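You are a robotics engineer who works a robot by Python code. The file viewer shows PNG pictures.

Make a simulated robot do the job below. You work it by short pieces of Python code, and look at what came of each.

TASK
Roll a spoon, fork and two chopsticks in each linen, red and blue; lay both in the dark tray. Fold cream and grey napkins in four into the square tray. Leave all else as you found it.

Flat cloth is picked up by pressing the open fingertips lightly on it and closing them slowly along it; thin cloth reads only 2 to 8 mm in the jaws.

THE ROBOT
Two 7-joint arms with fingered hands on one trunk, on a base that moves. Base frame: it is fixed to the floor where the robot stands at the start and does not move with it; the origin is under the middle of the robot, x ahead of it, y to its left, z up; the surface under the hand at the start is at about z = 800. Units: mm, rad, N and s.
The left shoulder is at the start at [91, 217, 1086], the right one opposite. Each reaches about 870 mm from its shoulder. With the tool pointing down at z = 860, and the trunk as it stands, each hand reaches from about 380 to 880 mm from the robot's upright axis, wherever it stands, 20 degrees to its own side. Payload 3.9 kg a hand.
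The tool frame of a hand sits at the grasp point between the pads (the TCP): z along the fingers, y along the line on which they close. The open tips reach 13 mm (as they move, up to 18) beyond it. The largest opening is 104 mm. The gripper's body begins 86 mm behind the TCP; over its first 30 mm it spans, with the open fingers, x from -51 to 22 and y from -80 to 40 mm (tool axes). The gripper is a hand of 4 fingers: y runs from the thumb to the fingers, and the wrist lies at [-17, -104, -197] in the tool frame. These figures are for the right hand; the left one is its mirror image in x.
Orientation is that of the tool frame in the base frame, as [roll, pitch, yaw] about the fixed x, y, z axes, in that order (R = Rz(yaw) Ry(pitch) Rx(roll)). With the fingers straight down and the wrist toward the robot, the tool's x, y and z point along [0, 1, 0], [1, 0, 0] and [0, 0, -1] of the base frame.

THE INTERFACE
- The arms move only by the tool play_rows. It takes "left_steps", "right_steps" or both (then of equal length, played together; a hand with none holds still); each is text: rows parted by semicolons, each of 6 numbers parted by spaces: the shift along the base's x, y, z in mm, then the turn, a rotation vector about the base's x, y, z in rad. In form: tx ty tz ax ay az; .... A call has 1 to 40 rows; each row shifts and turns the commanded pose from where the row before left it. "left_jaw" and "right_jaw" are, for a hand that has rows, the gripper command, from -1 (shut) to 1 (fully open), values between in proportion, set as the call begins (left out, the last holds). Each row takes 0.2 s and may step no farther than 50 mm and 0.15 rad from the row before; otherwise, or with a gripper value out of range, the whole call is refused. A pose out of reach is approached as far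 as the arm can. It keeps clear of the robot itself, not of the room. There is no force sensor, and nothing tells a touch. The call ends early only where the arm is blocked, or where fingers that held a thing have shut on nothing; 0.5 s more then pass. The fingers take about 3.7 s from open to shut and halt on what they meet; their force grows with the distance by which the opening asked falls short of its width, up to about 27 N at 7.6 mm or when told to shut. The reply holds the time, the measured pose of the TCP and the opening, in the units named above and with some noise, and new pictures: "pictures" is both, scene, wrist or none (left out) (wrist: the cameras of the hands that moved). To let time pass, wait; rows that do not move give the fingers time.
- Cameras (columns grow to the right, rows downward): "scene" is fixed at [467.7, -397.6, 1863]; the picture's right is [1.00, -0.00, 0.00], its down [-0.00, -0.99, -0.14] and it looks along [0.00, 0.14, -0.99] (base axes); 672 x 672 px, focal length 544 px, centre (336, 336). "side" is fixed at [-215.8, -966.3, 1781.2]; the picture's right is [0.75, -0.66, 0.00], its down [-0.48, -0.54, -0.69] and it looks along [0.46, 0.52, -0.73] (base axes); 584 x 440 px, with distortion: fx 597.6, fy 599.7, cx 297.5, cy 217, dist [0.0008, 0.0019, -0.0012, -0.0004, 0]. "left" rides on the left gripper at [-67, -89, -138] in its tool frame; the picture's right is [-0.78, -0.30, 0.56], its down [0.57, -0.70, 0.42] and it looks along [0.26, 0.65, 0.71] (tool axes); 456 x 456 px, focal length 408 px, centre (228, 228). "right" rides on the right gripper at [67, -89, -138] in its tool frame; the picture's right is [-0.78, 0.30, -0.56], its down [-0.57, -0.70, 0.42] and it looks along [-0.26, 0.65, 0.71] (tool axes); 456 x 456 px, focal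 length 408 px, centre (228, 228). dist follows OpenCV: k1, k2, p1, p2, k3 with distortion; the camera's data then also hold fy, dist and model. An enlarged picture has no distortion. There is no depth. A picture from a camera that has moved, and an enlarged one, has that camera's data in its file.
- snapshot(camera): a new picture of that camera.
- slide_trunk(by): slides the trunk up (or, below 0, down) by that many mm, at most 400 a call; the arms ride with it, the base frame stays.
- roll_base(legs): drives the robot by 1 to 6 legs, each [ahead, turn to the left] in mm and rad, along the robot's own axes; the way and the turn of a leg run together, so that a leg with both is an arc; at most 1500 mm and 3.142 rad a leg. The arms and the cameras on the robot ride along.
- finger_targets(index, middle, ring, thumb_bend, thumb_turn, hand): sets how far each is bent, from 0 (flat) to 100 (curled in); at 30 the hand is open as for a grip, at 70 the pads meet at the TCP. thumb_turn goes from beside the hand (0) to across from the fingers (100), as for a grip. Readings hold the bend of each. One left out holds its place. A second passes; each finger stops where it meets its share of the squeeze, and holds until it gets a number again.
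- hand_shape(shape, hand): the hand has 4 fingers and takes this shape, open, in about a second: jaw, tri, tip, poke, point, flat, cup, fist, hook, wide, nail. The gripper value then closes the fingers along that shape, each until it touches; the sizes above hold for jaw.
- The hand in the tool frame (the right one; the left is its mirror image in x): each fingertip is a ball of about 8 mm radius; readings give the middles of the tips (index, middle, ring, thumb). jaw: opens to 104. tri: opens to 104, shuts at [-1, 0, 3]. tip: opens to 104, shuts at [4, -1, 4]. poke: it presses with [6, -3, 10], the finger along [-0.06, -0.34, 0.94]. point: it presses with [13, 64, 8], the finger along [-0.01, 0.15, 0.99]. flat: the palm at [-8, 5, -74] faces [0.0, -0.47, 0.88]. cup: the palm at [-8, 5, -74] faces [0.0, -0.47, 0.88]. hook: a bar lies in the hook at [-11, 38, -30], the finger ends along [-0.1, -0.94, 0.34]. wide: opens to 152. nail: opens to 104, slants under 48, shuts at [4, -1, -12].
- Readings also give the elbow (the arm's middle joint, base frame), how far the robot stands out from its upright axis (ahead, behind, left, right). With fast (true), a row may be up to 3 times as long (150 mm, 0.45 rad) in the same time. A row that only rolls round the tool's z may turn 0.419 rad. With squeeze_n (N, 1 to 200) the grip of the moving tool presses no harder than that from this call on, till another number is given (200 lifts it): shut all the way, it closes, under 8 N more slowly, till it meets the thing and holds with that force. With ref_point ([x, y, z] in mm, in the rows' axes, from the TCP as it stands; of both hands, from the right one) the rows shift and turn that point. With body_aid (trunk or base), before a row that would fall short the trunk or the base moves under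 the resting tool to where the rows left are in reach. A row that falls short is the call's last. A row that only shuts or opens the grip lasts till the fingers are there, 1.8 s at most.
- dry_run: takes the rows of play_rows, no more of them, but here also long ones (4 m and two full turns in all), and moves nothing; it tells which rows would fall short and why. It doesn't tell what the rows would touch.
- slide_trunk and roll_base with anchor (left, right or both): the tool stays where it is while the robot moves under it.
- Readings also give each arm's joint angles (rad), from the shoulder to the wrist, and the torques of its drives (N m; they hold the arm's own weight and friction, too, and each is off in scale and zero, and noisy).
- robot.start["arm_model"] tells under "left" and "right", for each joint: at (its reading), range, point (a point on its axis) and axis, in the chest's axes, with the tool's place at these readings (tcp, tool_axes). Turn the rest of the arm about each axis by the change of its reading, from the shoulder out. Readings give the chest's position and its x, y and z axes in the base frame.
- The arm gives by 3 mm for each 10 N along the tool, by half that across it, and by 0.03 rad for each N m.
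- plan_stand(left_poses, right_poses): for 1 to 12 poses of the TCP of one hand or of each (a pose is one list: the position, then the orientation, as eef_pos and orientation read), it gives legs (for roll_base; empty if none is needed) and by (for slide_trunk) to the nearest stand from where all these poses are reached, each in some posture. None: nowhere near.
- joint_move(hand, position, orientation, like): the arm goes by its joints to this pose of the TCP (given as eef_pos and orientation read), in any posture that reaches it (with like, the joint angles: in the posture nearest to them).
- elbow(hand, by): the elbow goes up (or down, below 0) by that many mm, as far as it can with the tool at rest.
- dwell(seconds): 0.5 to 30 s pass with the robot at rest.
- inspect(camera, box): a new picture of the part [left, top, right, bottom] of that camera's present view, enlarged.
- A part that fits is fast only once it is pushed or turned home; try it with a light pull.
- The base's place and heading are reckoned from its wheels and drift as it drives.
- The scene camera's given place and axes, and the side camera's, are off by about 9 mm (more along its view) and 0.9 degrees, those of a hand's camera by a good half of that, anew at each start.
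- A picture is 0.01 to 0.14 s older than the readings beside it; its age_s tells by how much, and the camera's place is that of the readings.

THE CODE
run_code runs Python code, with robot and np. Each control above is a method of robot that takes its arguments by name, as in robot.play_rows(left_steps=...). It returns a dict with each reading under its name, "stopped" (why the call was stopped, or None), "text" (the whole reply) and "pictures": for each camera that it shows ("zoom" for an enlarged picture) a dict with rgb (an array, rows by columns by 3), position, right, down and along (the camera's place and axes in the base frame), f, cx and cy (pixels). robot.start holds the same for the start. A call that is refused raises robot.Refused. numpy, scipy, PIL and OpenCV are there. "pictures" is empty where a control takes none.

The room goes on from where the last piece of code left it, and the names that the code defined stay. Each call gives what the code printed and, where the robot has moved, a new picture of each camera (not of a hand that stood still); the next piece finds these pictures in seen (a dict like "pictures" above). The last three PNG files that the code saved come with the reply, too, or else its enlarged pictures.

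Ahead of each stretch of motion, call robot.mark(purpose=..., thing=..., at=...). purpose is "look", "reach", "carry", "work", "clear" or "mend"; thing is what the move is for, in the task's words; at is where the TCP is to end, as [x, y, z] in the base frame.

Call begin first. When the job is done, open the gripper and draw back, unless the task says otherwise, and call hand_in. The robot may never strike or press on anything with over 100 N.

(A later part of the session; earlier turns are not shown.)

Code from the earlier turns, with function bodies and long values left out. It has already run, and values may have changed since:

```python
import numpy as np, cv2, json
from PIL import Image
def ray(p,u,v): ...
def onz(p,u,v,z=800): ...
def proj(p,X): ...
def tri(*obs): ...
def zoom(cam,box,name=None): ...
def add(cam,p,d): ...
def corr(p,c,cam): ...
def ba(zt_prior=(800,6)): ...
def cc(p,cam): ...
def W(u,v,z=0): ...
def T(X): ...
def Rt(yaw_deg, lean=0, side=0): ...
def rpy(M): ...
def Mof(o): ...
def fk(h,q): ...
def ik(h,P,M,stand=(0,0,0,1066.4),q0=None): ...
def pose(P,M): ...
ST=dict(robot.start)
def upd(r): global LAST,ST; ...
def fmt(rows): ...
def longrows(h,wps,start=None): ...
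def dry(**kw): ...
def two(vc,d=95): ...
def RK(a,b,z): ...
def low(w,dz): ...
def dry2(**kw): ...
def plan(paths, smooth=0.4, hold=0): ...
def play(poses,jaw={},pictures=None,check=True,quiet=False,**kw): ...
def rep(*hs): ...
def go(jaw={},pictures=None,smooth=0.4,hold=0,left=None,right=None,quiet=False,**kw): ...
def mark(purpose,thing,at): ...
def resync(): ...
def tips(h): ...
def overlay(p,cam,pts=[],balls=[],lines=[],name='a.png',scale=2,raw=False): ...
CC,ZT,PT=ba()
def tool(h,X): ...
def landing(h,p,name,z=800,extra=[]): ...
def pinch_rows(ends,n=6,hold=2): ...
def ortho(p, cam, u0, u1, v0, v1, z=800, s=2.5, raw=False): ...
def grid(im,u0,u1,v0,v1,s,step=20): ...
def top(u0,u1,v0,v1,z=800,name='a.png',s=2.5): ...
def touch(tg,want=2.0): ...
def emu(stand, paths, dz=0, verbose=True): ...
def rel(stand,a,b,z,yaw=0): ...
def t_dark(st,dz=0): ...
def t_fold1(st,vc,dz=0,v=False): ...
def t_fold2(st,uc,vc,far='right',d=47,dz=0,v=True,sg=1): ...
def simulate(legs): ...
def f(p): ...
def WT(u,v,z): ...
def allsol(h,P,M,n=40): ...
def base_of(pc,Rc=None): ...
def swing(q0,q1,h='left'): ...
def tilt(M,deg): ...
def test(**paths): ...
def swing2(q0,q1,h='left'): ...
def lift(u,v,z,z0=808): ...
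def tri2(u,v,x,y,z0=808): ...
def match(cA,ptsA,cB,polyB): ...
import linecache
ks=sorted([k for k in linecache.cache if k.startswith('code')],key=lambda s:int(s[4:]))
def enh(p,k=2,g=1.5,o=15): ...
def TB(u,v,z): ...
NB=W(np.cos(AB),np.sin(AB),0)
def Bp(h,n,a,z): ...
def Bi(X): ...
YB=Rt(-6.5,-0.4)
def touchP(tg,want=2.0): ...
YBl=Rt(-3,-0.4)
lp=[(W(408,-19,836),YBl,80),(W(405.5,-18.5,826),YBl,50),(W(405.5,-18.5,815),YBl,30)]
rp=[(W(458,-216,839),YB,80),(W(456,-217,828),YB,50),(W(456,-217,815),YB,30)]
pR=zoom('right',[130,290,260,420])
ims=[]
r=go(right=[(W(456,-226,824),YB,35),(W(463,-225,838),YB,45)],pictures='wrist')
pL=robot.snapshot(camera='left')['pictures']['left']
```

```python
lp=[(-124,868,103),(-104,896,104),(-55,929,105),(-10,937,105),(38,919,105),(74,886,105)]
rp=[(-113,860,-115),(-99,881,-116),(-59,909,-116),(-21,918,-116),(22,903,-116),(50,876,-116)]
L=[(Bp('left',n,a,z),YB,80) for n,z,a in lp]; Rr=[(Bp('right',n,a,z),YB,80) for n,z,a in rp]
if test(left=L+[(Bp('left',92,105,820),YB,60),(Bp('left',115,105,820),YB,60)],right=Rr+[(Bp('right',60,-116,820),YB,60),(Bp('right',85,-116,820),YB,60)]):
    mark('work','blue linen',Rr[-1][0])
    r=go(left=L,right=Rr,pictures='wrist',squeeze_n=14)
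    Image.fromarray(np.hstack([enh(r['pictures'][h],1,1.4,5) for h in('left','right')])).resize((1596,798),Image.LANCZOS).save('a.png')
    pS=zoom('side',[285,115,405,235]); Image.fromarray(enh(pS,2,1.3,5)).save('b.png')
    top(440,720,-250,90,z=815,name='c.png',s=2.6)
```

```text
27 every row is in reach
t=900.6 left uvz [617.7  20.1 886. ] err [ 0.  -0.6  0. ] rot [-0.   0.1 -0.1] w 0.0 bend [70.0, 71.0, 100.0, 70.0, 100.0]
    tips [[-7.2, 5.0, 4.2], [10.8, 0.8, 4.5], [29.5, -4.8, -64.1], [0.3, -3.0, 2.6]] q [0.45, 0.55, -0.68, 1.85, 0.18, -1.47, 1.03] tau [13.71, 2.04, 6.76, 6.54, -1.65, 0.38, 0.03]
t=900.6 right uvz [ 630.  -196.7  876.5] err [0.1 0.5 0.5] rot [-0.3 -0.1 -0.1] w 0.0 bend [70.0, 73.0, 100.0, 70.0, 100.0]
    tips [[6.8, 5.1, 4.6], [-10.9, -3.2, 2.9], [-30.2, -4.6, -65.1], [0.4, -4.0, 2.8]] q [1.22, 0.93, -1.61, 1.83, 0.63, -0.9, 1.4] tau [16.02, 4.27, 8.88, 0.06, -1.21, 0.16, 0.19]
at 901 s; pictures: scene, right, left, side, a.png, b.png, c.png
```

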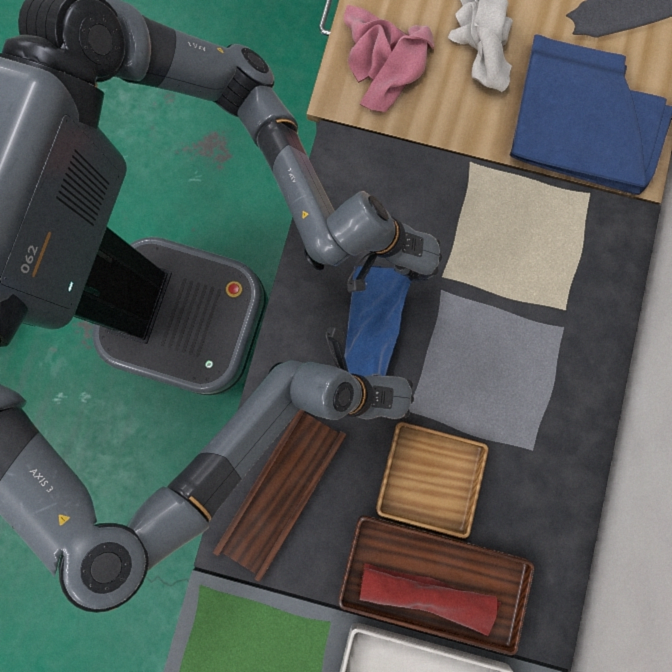

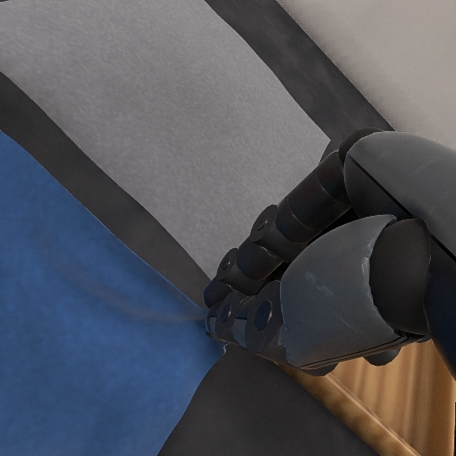

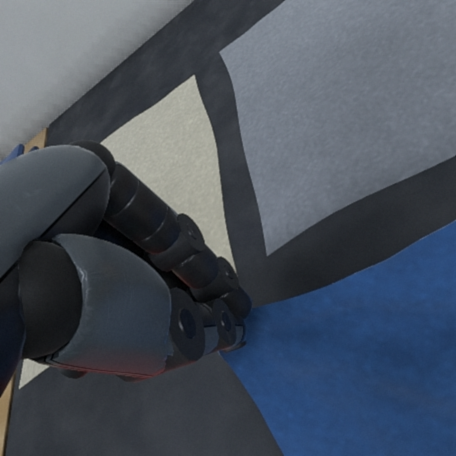

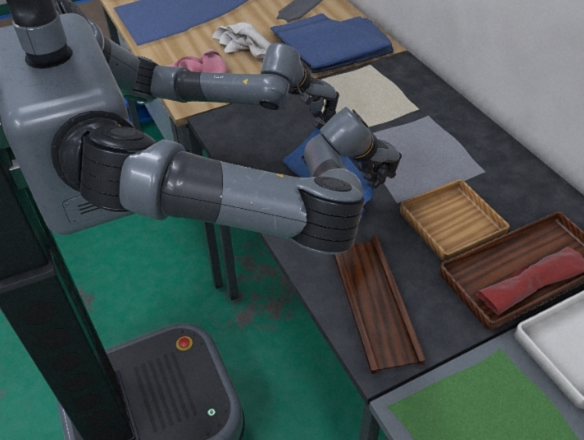

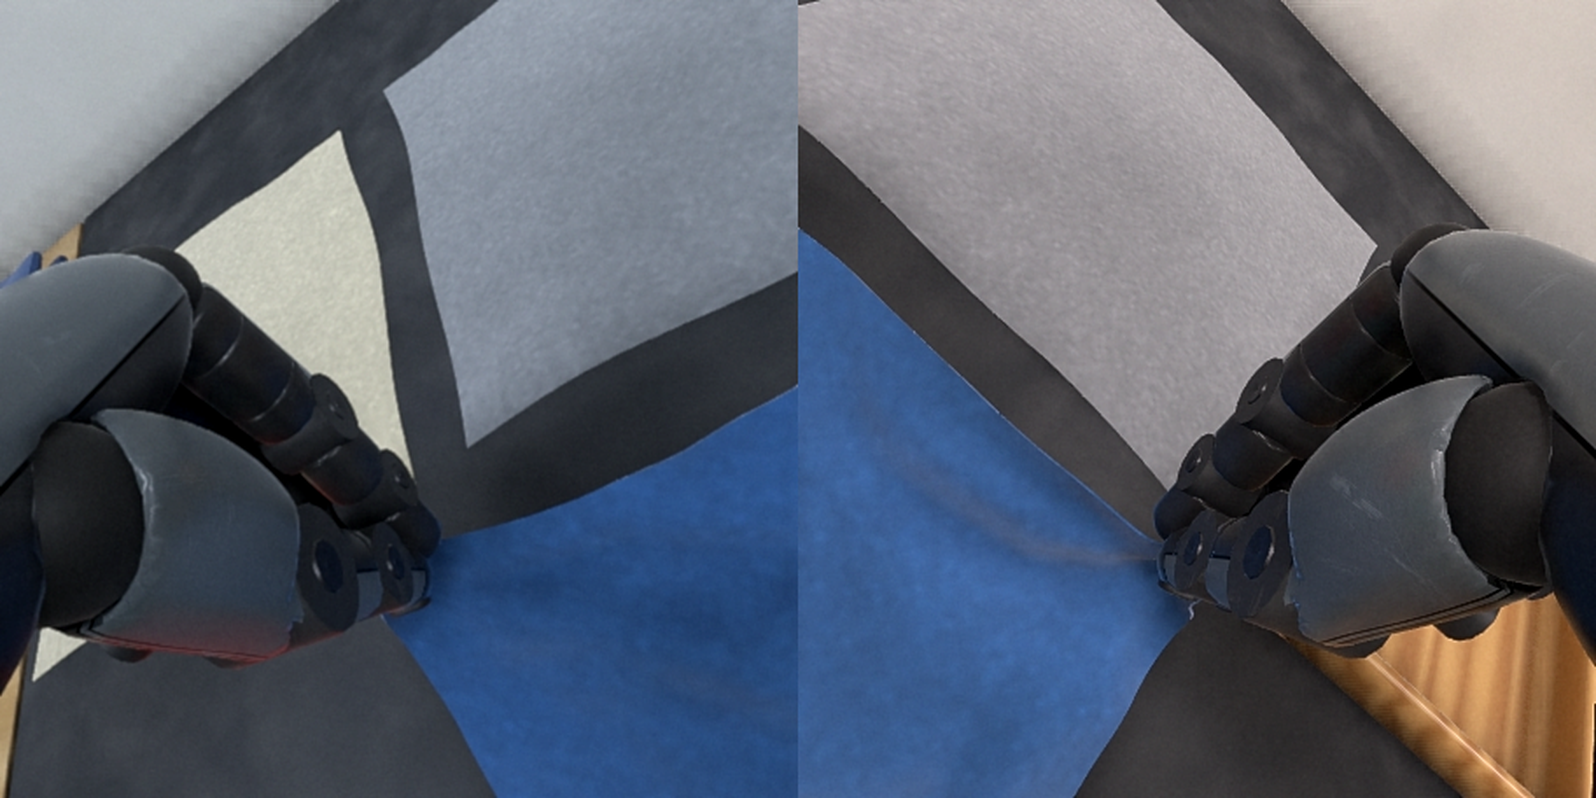

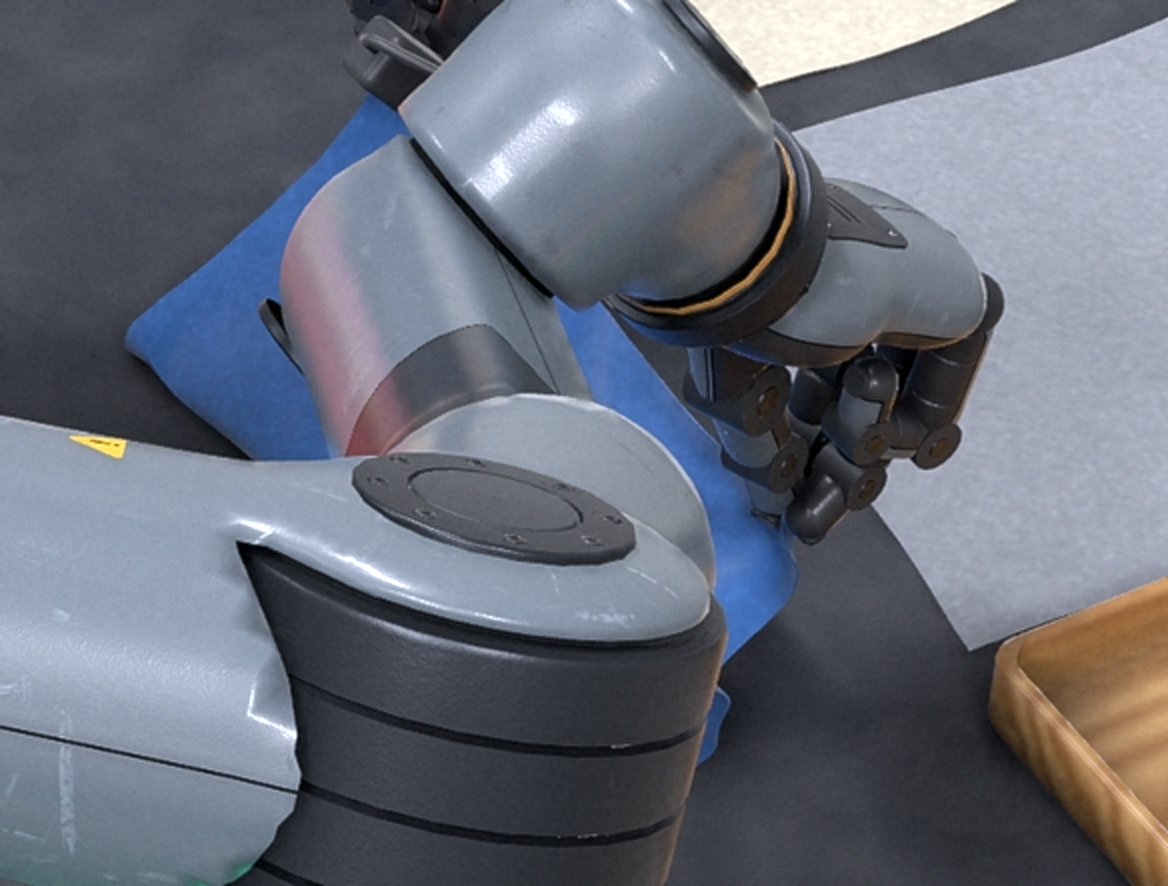

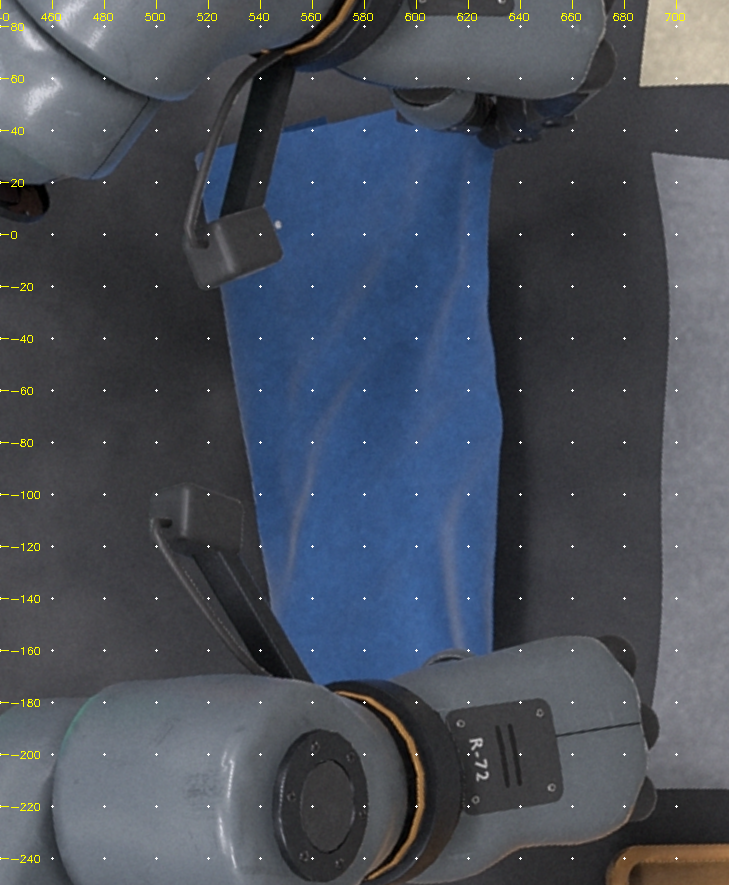

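```python
L=[(Bp('left',95,105,858),YB,60),(Bp('left',104,105,832),YB,50),(Bp('left',104,105,818),YB,40)]
Rr=[(Bp('right',69,-116,855),YB,60),(Bp('right',76,-116,833),YB,50),(Bp('right',74,-116,819),YB,40)]
mark('work','blue linen',Rr[-1][0])
r=go(left=L,right=Rr,pictures='wrist')
Image.fromarray(np.hstack([enh(r['pictures'][h],1,1.4,5) for h in('left','right')])).resize((1596,798),Image.LANCZOS).save('a.png')
pS=zoom('side',[285,115,405,235]); Image.fromarray(enh(pS,2,1.3,5)).save('b.png')
top(440,720,-250,90,z=812,name='c.png',s=2.6)
```

```text
t=903.1 left uvz [647.1  25.4 817.6] err [-0.2 -0.3 -0.4] rot [-0.   0.1 -0. ] w 0.0 bend [70.0, 71.0, 100.0, 70.0, 100.0]
    tips [[-7.2, 5.0, 4.2], [10.8, 0.8, 4.5], [29.5, -4.8, -64.1], [0.3, -3.0, 2.6]] q [0.46, 0.51, -0.74, 1.61, 0.14, -1.26, 1.05] tau [14.58, 1.58, 6.71, 6.35, -1.57, 0.33, 0.01]
t=903.1 right uvz [ 654.4 -192.8  818.7] err [ 0.8  0.4 -0.3] rot [-0.3 -0.1 -0.1] w 0.0 bend [70.0, 73.0, 100.0, 70.0, 100.0]
    tips [[6.8, 5.1, 4.6], [-10.9, -3.2, 2.9], [-30.2, -4.6, -65.1], [0.4, -4.0, 2.8]] q [1.16, 0.79, -1.64, 1.61, 0.57, -0.79, 1.41] tau [16.81, 5.21, 8.38, 0.61, -1.13, 0.06, 0.11]
at 904 s; pictures: scene, right, left, side, a.png, b.png, c.png
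```

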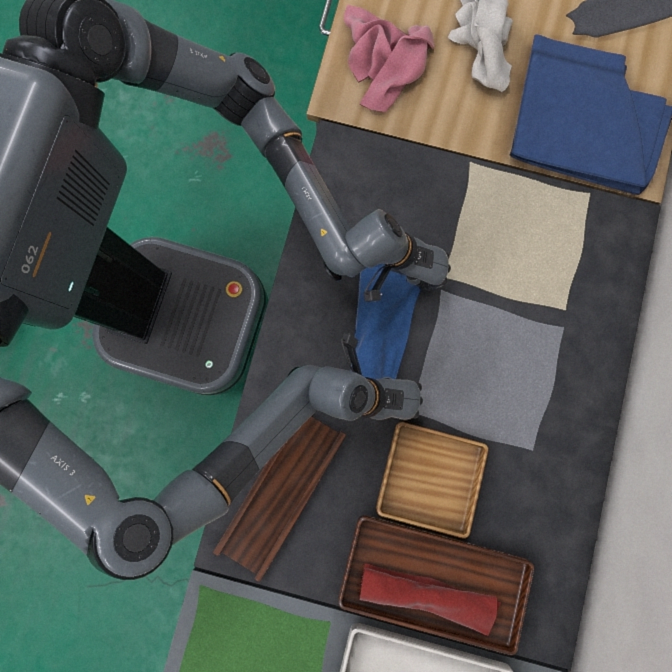

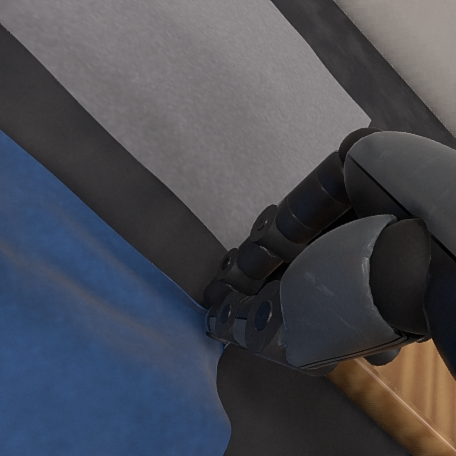

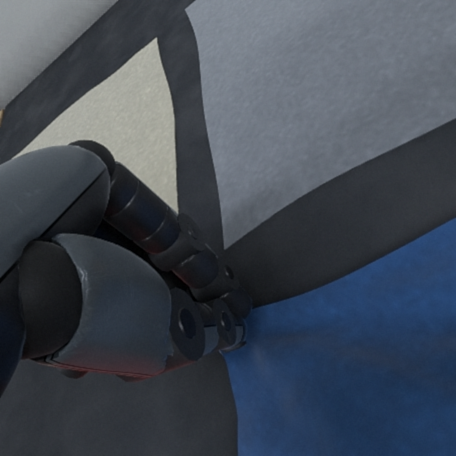

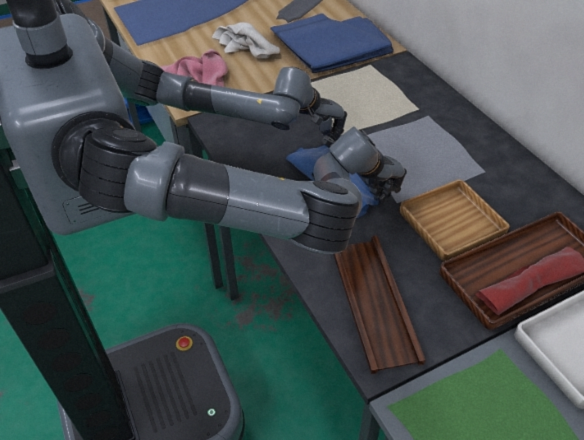

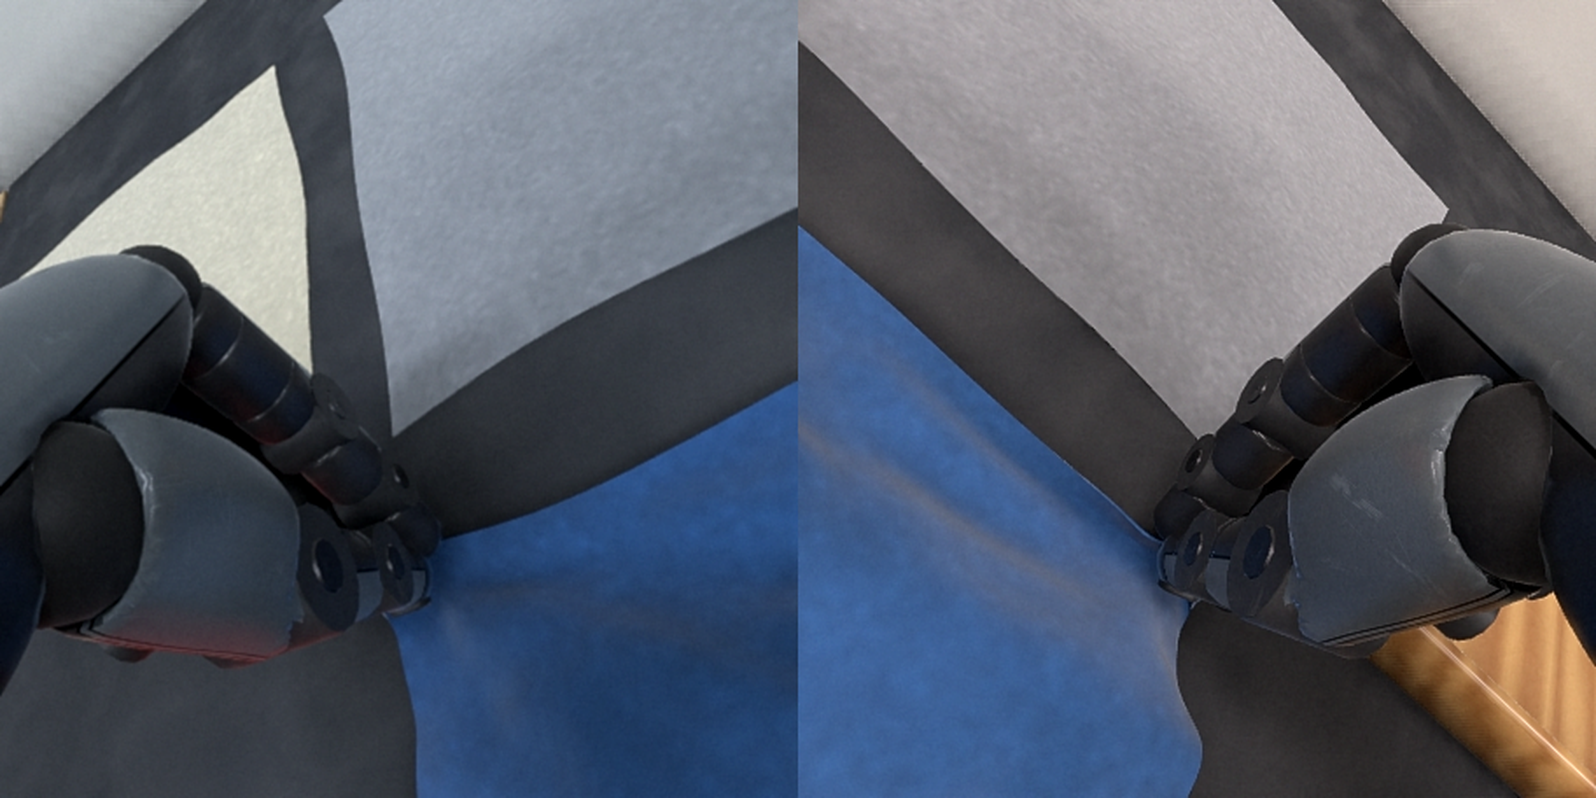

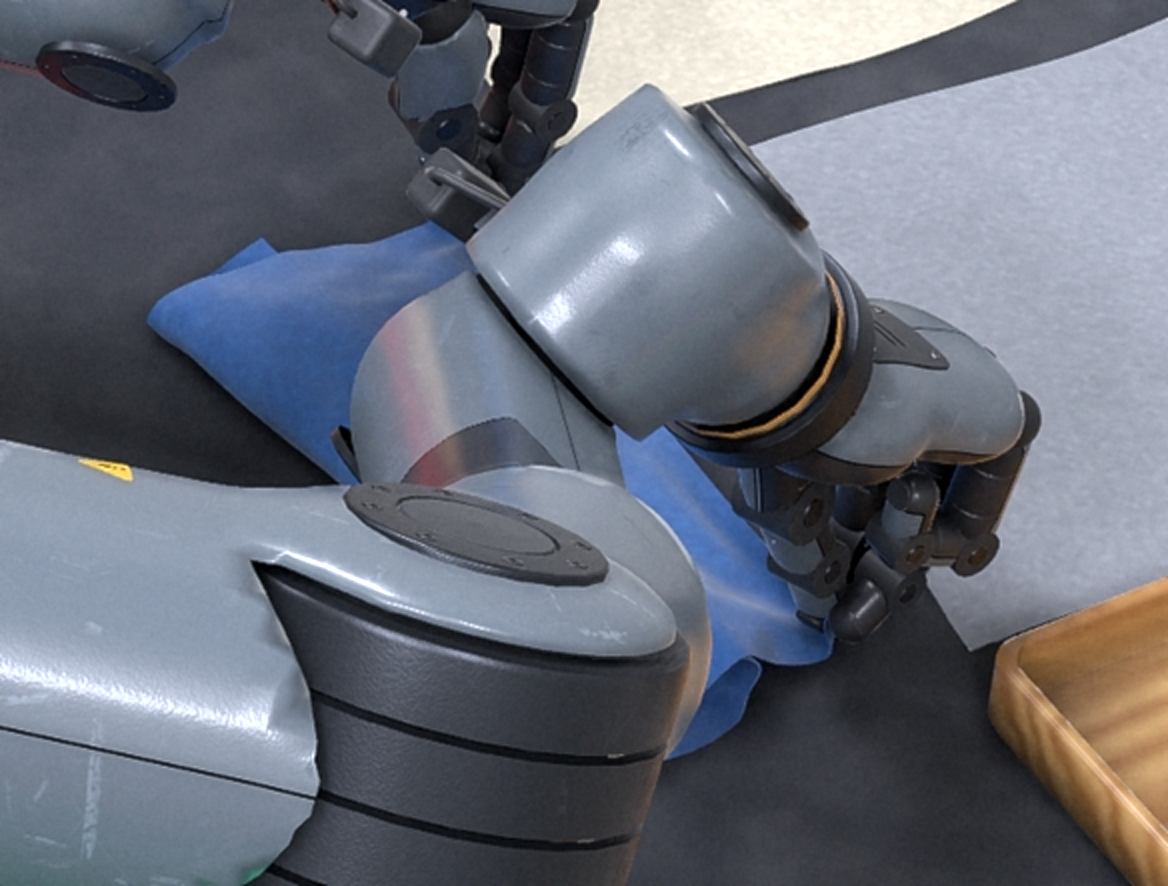

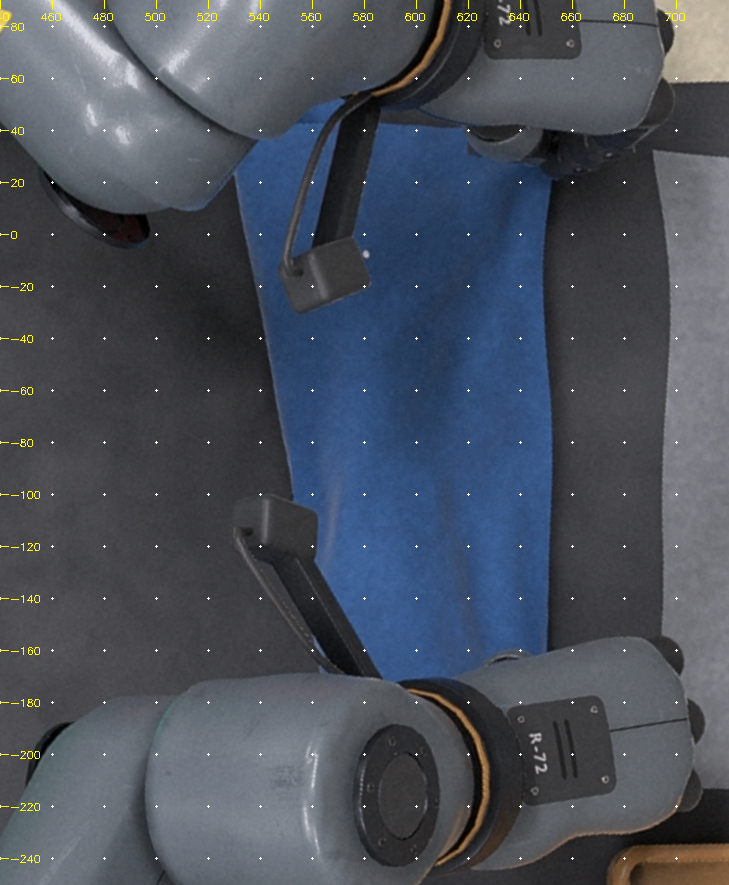

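```python
L=[(Bp('left',105,105,818),YB,-0.5),(Bp('left',117,105,819),YB,30),(Bp('left',124,108,834),YB,70),(Bp('left',90,190,900),Rt(-12),180)]
Rr=[(Bp('right',75,-116,819),YB,-0.5),(Bp('right',87,-116,820),YB,30),(Bp('right',94,-118,836),YB,70),(Bp('right',70,-175,900),YB,180)]
mark('clear','blue linen',Rr[-1][0])
r=go(left=L,right=Rr,jaw={'left':20,'right':20},pictures='wrist')
top(480,720,-250,90,z=812,name='c.png',s=3)
pS=zoom('side',[285,130,405,235]); Image.fromarray(enh(pS,2,1.3,5)).save('b.png')
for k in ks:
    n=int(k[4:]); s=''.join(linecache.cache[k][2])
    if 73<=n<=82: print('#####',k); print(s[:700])
```

```text
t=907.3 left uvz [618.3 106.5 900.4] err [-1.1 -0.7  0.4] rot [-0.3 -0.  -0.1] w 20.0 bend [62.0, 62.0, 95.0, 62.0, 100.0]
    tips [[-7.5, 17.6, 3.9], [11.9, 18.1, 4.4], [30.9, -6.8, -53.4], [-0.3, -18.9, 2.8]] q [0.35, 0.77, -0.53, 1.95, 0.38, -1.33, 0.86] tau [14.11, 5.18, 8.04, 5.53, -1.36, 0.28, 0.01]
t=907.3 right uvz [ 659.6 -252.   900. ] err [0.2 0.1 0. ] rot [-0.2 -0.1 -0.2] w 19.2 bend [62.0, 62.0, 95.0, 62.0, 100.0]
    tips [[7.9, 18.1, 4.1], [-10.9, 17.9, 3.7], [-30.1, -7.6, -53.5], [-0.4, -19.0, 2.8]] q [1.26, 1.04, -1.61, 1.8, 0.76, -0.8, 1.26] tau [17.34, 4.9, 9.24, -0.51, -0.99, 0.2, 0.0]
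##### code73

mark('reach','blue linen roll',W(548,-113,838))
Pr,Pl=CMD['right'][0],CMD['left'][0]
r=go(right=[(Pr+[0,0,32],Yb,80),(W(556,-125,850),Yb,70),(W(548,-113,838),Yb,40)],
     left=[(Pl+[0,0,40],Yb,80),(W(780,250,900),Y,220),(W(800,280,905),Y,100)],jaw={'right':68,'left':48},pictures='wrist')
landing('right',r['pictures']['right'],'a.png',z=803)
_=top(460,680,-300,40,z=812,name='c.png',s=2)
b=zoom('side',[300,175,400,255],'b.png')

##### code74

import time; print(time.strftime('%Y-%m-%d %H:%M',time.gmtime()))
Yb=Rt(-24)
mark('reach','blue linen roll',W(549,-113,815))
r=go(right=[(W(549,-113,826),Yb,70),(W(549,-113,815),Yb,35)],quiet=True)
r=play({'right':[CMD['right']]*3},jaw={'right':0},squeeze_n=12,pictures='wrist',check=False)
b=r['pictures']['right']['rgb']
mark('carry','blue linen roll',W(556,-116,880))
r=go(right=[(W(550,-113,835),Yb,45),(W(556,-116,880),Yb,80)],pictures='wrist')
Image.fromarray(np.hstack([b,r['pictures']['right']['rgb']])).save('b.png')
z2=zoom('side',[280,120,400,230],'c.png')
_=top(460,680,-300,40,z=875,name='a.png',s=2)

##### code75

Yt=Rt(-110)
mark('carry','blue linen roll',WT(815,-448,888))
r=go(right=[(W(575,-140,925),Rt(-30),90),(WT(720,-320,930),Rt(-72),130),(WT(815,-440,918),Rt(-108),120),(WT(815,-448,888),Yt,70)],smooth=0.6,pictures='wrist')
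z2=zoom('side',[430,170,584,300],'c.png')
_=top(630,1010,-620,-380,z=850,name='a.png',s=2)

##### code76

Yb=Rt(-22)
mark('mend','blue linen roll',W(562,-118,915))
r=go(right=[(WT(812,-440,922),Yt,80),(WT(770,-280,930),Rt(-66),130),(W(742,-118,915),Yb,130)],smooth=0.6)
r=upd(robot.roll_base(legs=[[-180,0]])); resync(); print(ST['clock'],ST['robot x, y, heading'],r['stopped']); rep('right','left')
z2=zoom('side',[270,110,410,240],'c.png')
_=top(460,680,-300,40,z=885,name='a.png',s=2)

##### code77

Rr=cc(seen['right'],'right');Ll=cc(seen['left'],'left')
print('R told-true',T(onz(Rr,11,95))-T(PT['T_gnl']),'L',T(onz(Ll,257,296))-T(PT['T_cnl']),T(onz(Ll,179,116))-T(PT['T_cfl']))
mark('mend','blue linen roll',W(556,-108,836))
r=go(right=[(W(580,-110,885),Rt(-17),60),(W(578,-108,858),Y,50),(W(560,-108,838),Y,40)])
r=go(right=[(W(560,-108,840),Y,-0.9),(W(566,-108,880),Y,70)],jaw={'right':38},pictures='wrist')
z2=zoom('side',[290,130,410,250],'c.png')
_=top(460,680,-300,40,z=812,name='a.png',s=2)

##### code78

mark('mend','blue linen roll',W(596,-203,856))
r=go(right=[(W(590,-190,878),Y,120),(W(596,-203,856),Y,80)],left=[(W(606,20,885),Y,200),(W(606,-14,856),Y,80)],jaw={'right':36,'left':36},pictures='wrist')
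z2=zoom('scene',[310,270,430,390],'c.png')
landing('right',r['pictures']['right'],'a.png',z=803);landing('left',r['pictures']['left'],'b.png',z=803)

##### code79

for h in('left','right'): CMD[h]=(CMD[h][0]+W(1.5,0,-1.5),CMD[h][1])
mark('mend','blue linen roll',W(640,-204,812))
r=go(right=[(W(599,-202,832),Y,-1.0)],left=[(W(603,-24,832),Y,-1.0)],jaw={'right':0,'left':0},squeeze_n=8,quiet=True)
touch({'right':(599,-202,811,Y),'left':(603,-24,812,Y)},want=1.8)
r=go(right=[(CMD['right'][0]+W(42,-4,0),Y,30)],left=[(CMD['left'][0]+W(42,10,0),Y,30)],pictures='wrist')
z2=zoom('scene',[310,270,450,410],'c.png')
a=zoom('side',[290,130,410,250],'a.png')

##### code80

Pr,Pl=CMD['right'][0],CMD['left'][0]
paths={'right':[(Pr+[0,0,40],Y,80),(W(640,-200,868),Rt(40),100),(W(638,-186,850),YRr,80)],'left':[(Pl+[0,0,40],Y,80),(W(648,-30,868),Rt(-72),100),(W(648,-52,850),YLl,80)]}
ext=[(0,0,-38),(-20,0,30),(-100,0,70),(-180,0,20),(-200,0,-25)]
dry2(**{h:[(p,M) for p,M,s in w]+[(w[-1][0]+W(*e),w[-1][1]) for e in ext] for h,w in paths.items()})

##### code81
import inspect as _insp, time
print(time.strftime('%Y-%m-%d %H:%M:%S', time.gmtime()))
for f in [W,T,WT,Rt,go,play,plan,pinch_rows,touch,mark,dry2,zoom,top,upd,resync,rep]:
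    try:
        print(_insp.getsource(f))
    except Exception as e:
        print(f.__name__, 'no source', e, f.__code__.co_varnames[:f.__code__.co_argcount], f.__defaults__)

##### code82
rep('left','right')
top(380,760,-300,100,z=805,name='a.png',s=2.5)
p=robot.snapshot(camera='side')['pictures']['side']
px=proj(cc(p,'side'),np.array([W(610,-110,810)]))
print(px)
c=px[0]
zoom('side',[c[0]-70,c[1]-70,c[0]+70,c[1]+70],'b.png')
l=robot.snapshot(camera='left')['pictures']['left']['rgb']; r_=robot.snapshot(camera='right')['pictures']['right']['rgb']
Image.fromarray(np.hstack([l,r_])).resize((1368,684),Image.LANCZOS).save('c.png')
at 907 s; pictures: scene, right, left, side, c.png, b.png
```

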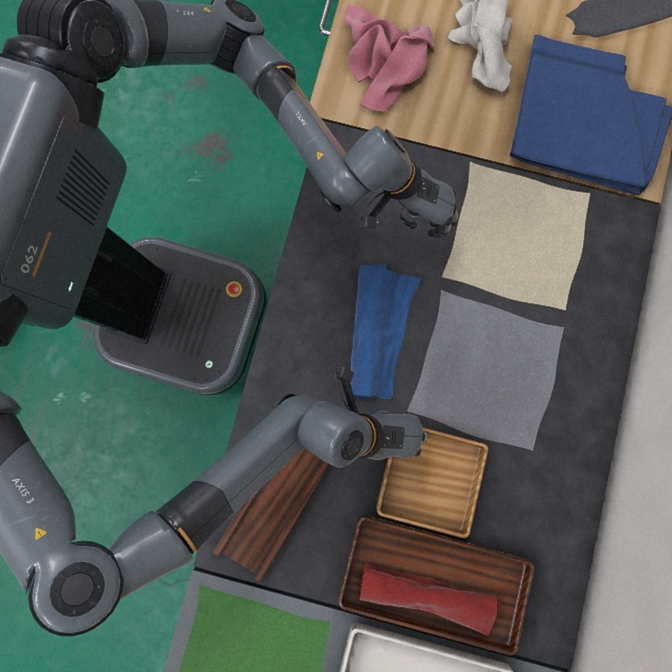

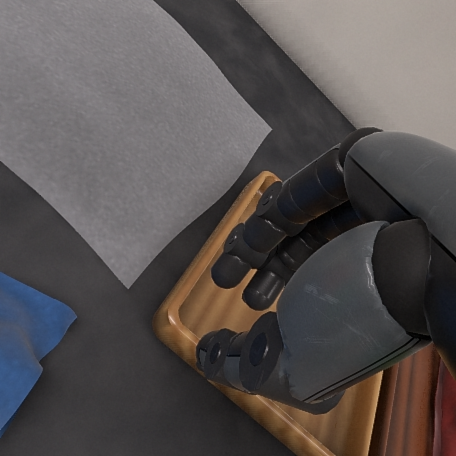

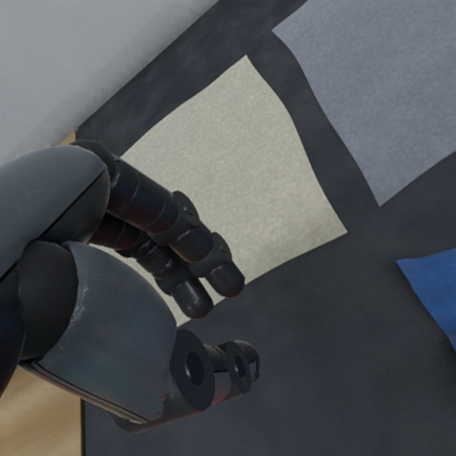

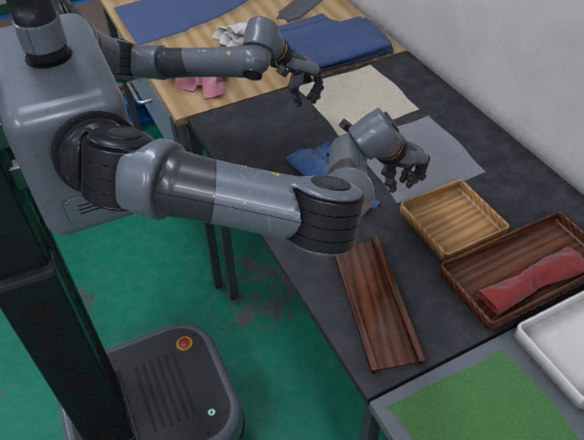

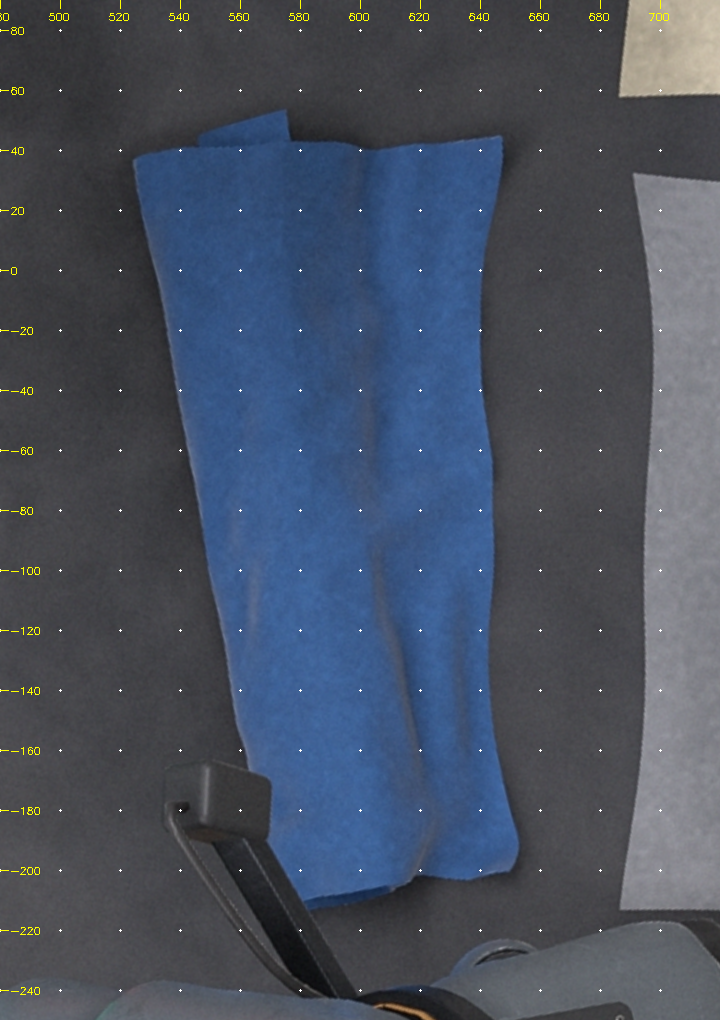

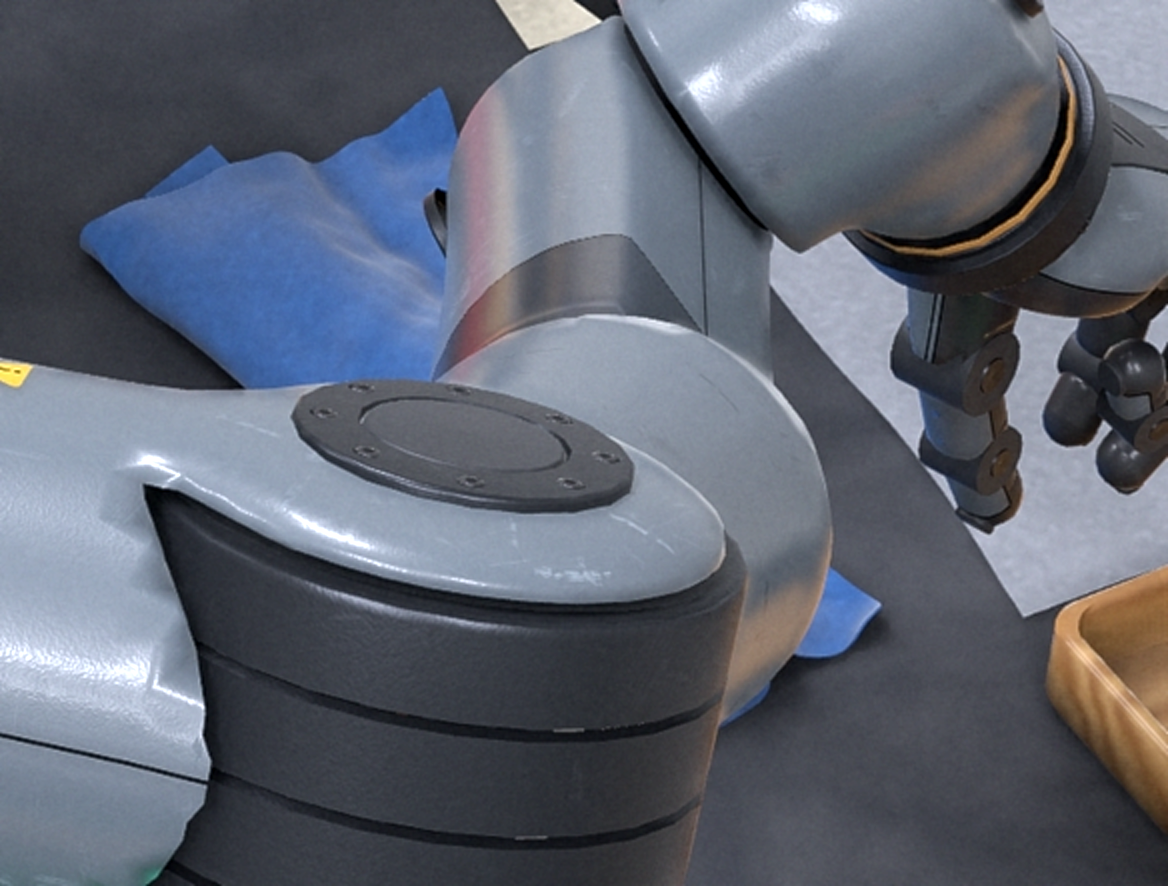

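```python
Yb=Rt(-6,0)
mark('reach','blue linen roll',W(574,-83,845))
r=go(right=[(W(640,-200,900),Yb,150),(W(580,-90,880),Yb,180)],jaw={'right':70},quiet=True)
r=upd(robot.roll_base(legs=[[180,0]],anchor='right')); print(r['stopped'],ST['robot x, y, heading'],T(list(ST['robot x, y, heading'][:2])+[0])); resync()
r=upd(robot.hand_shape(shape='jaw',hand='right'))
r=go(right=[(W(574,-83,845),Yb,-1.3)],jaw={'right':70},pictures='wrist'); rep('left')
landing('right',r['pictures']['right'],'a.png',z=803)
im,_,_=ortho(r['pictures']['right'],'right',500,680,-150,70,803,3); Image.fromarray(grid(im,500,680,-150,70,3)).save('b.png')
top(500,680,-230,80,z=803,name='c.png',s=3)
```

```text
None [167.2, -159.8, -0.304] [ 204.8 -107.5    0. ]
t=916.6 right uvz [573.5 -83.1 844.6] err [-0.5 -0.1 -0.4] rot [-0.3  0.3 -0.1] w 70.0 bend [43.0, 43.0, 43.0, 43.0, 99.0]
    tips [[11.5, 43.4, 3.6], [-10.6, 42.7, 4.0], [-33.9, 42.6, 1.0], [-0.4, -44.2, 3.1]] q [1.1, 0.67, -1.81, 2.27, 0.23, -1.46, 1.91] tau [11.8, 1.78, 6.55, 3.64, -1.48, -0.17, 0.15]
t=916.6 left uvz [801.3 102.1 900.1] err [ 0.2 -0.  -0.3] rot [0.1 0.  0. ] w 20.0 bend [62.0, 62.0, 95.0, 62.0, 100.0]
    tips [[-7.5, 17.6, 3.9], [11.9, 18.1, 4.4], [30.9, -6.8, -53.4], [-0.3, -18.9, 2.8]] q [0.35, 0.77, -0.53, 1.94, 0.38, -1.33, 0.86] tau [13.42, 5.2, 7.76, 5.48, -1.46, 0.37, 0.03]
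right tips uvz [[614.2785243169963, -64.33458169897591, 840.7113672632785], [617.4012703800823, -86.22553399713368, 840.4036912888158], [621.3384922054822, -109.17825449556129, 843.4973793821205], [530.0502382851427, -91.16999542717681, 841.7488652982378]]
at 917 s; pictures: scene, right, left, side, a.png, b.png, c.png
```

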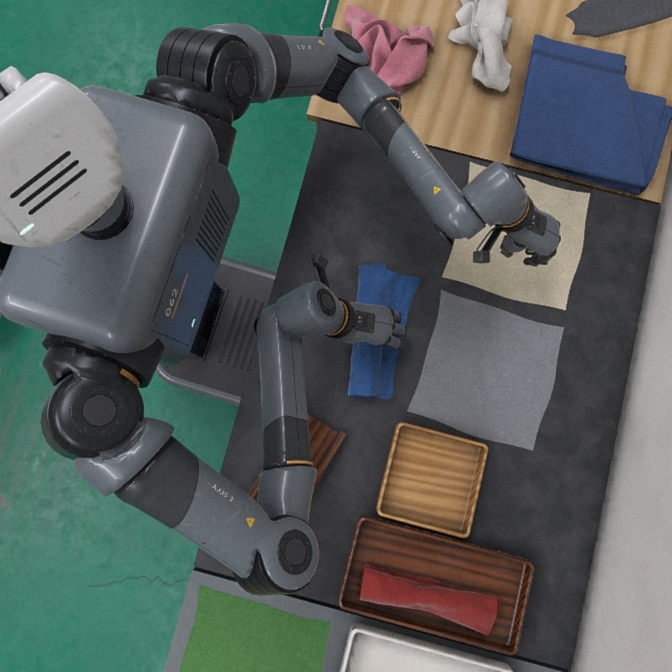

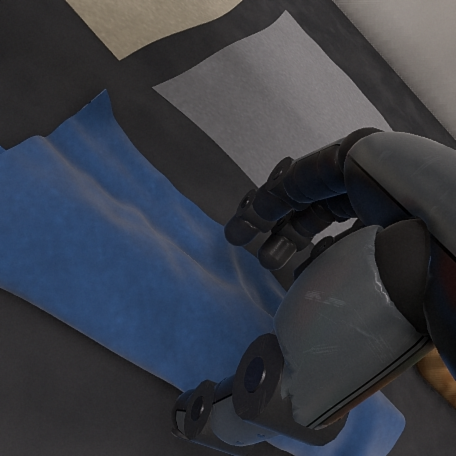

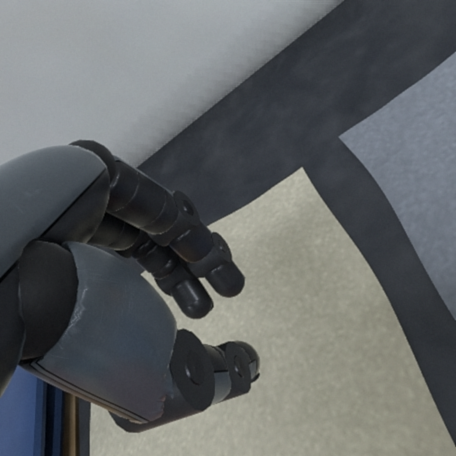

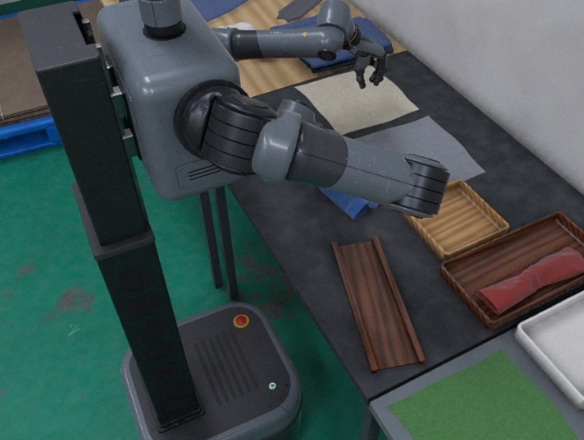

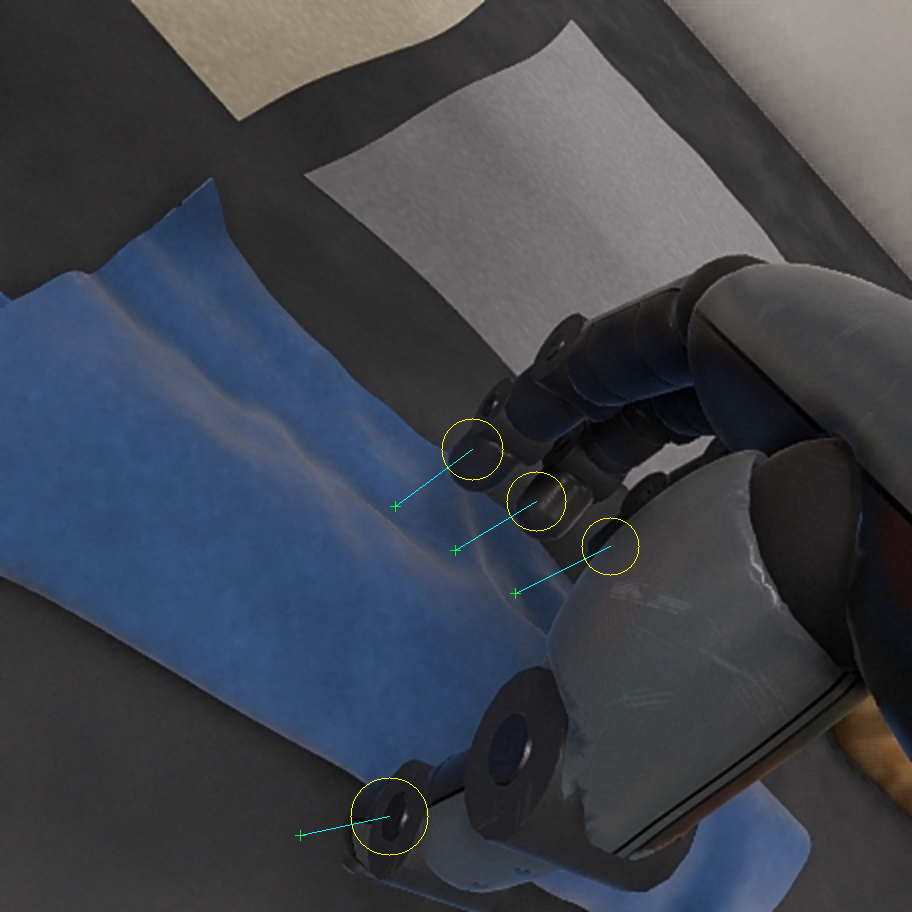

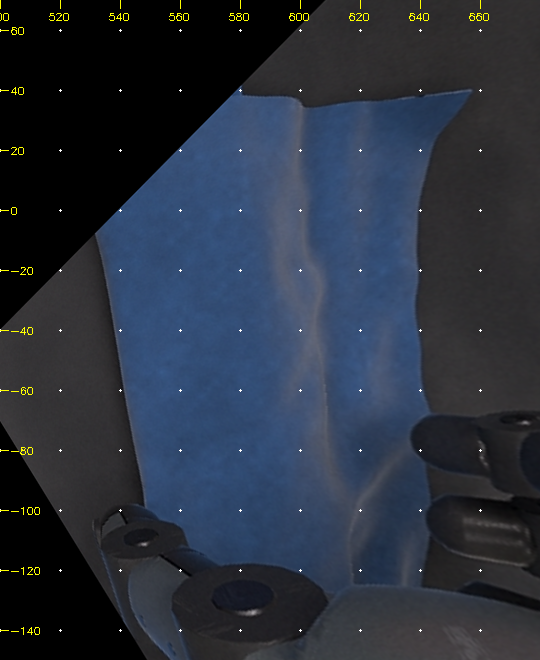

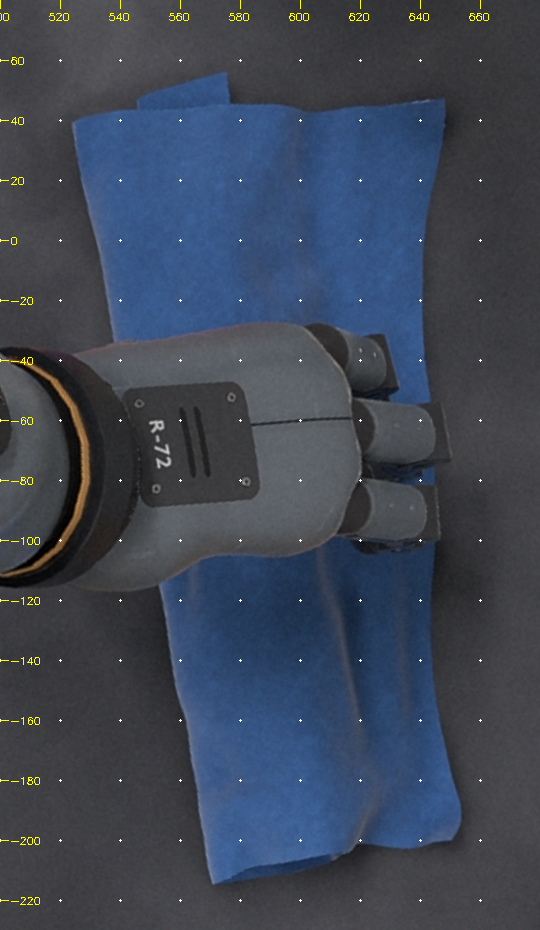

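```python
cR=cc(seen['right'],'right')
print('told-true',T(onz(cR,305/2,175/2,801))-T(PT['T_gnl']),T(onz(cR,239/2,121/2,801))-[687,63,801])
mark('reach','blue linen roll',W(573,-86.5,812.6))
r=go(right=[(W(573,-86.5,826),Yb,70),(W(573,-86.5,812.8),Yb,30)])
r=play(pinch_rows({'right':-2*NB},n=4,hold=1),jaw={'right':0},squeeze_n=3.5,pictures='wrist',check=False)
Image.fromarray(enh(r['pictures']['right'],2,1.4,5)).save('a.png')
top(500,680,-230,80,z=812,name='c.png',s=3)
```

```text
told-true [-0.9 -9.1  1.1] [ -0.2 -10.7   0. ]
t=918.0 right uvz [573.2 -86.9 812.6] err [ 0.2 -0.4 -0.2] rot [-0.2  0.3 -0.1] w 70.0 bend [43.0, 43.0, 43.0, 43.0, 99.0]
    tips [[11.5, 43.4, 3.6], [-10.6, 42.7, 4.0], [-33.9, 42.6, 1.0], [-0.4, -44.2, 3.1]] q [1.06, 0.65, -1.86, 2.2, 0.16, -1.41, 1.93] tau [11.44, 1.29, 6.26, 4.05, -1.47, -0.23, 0.11]
t=921.7 right uvz [571.2 -87.1 814.3] err [ 0.2 -0.3  1.5] rot [-0.2  0.3 -0.1] w 21.2 bend [65.0, 67.0, 69.0, 54.0, 100.0]
    tips [[7.4, 14.7, 4.3], [-10.4, 10.8, 5.0], [-29.9, 8.2, 1.6], [-0.2, -34.5, 3.2]] q [1.06, 0.66, -1.86, 2.2, 0.16, -1.41, 1.93] tau [10.27, 2.11, 5.42, 3.66, -0.88, -0.27, 0.07]
at 923 s; pictures: scene, right, side, a.png, c.png
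```

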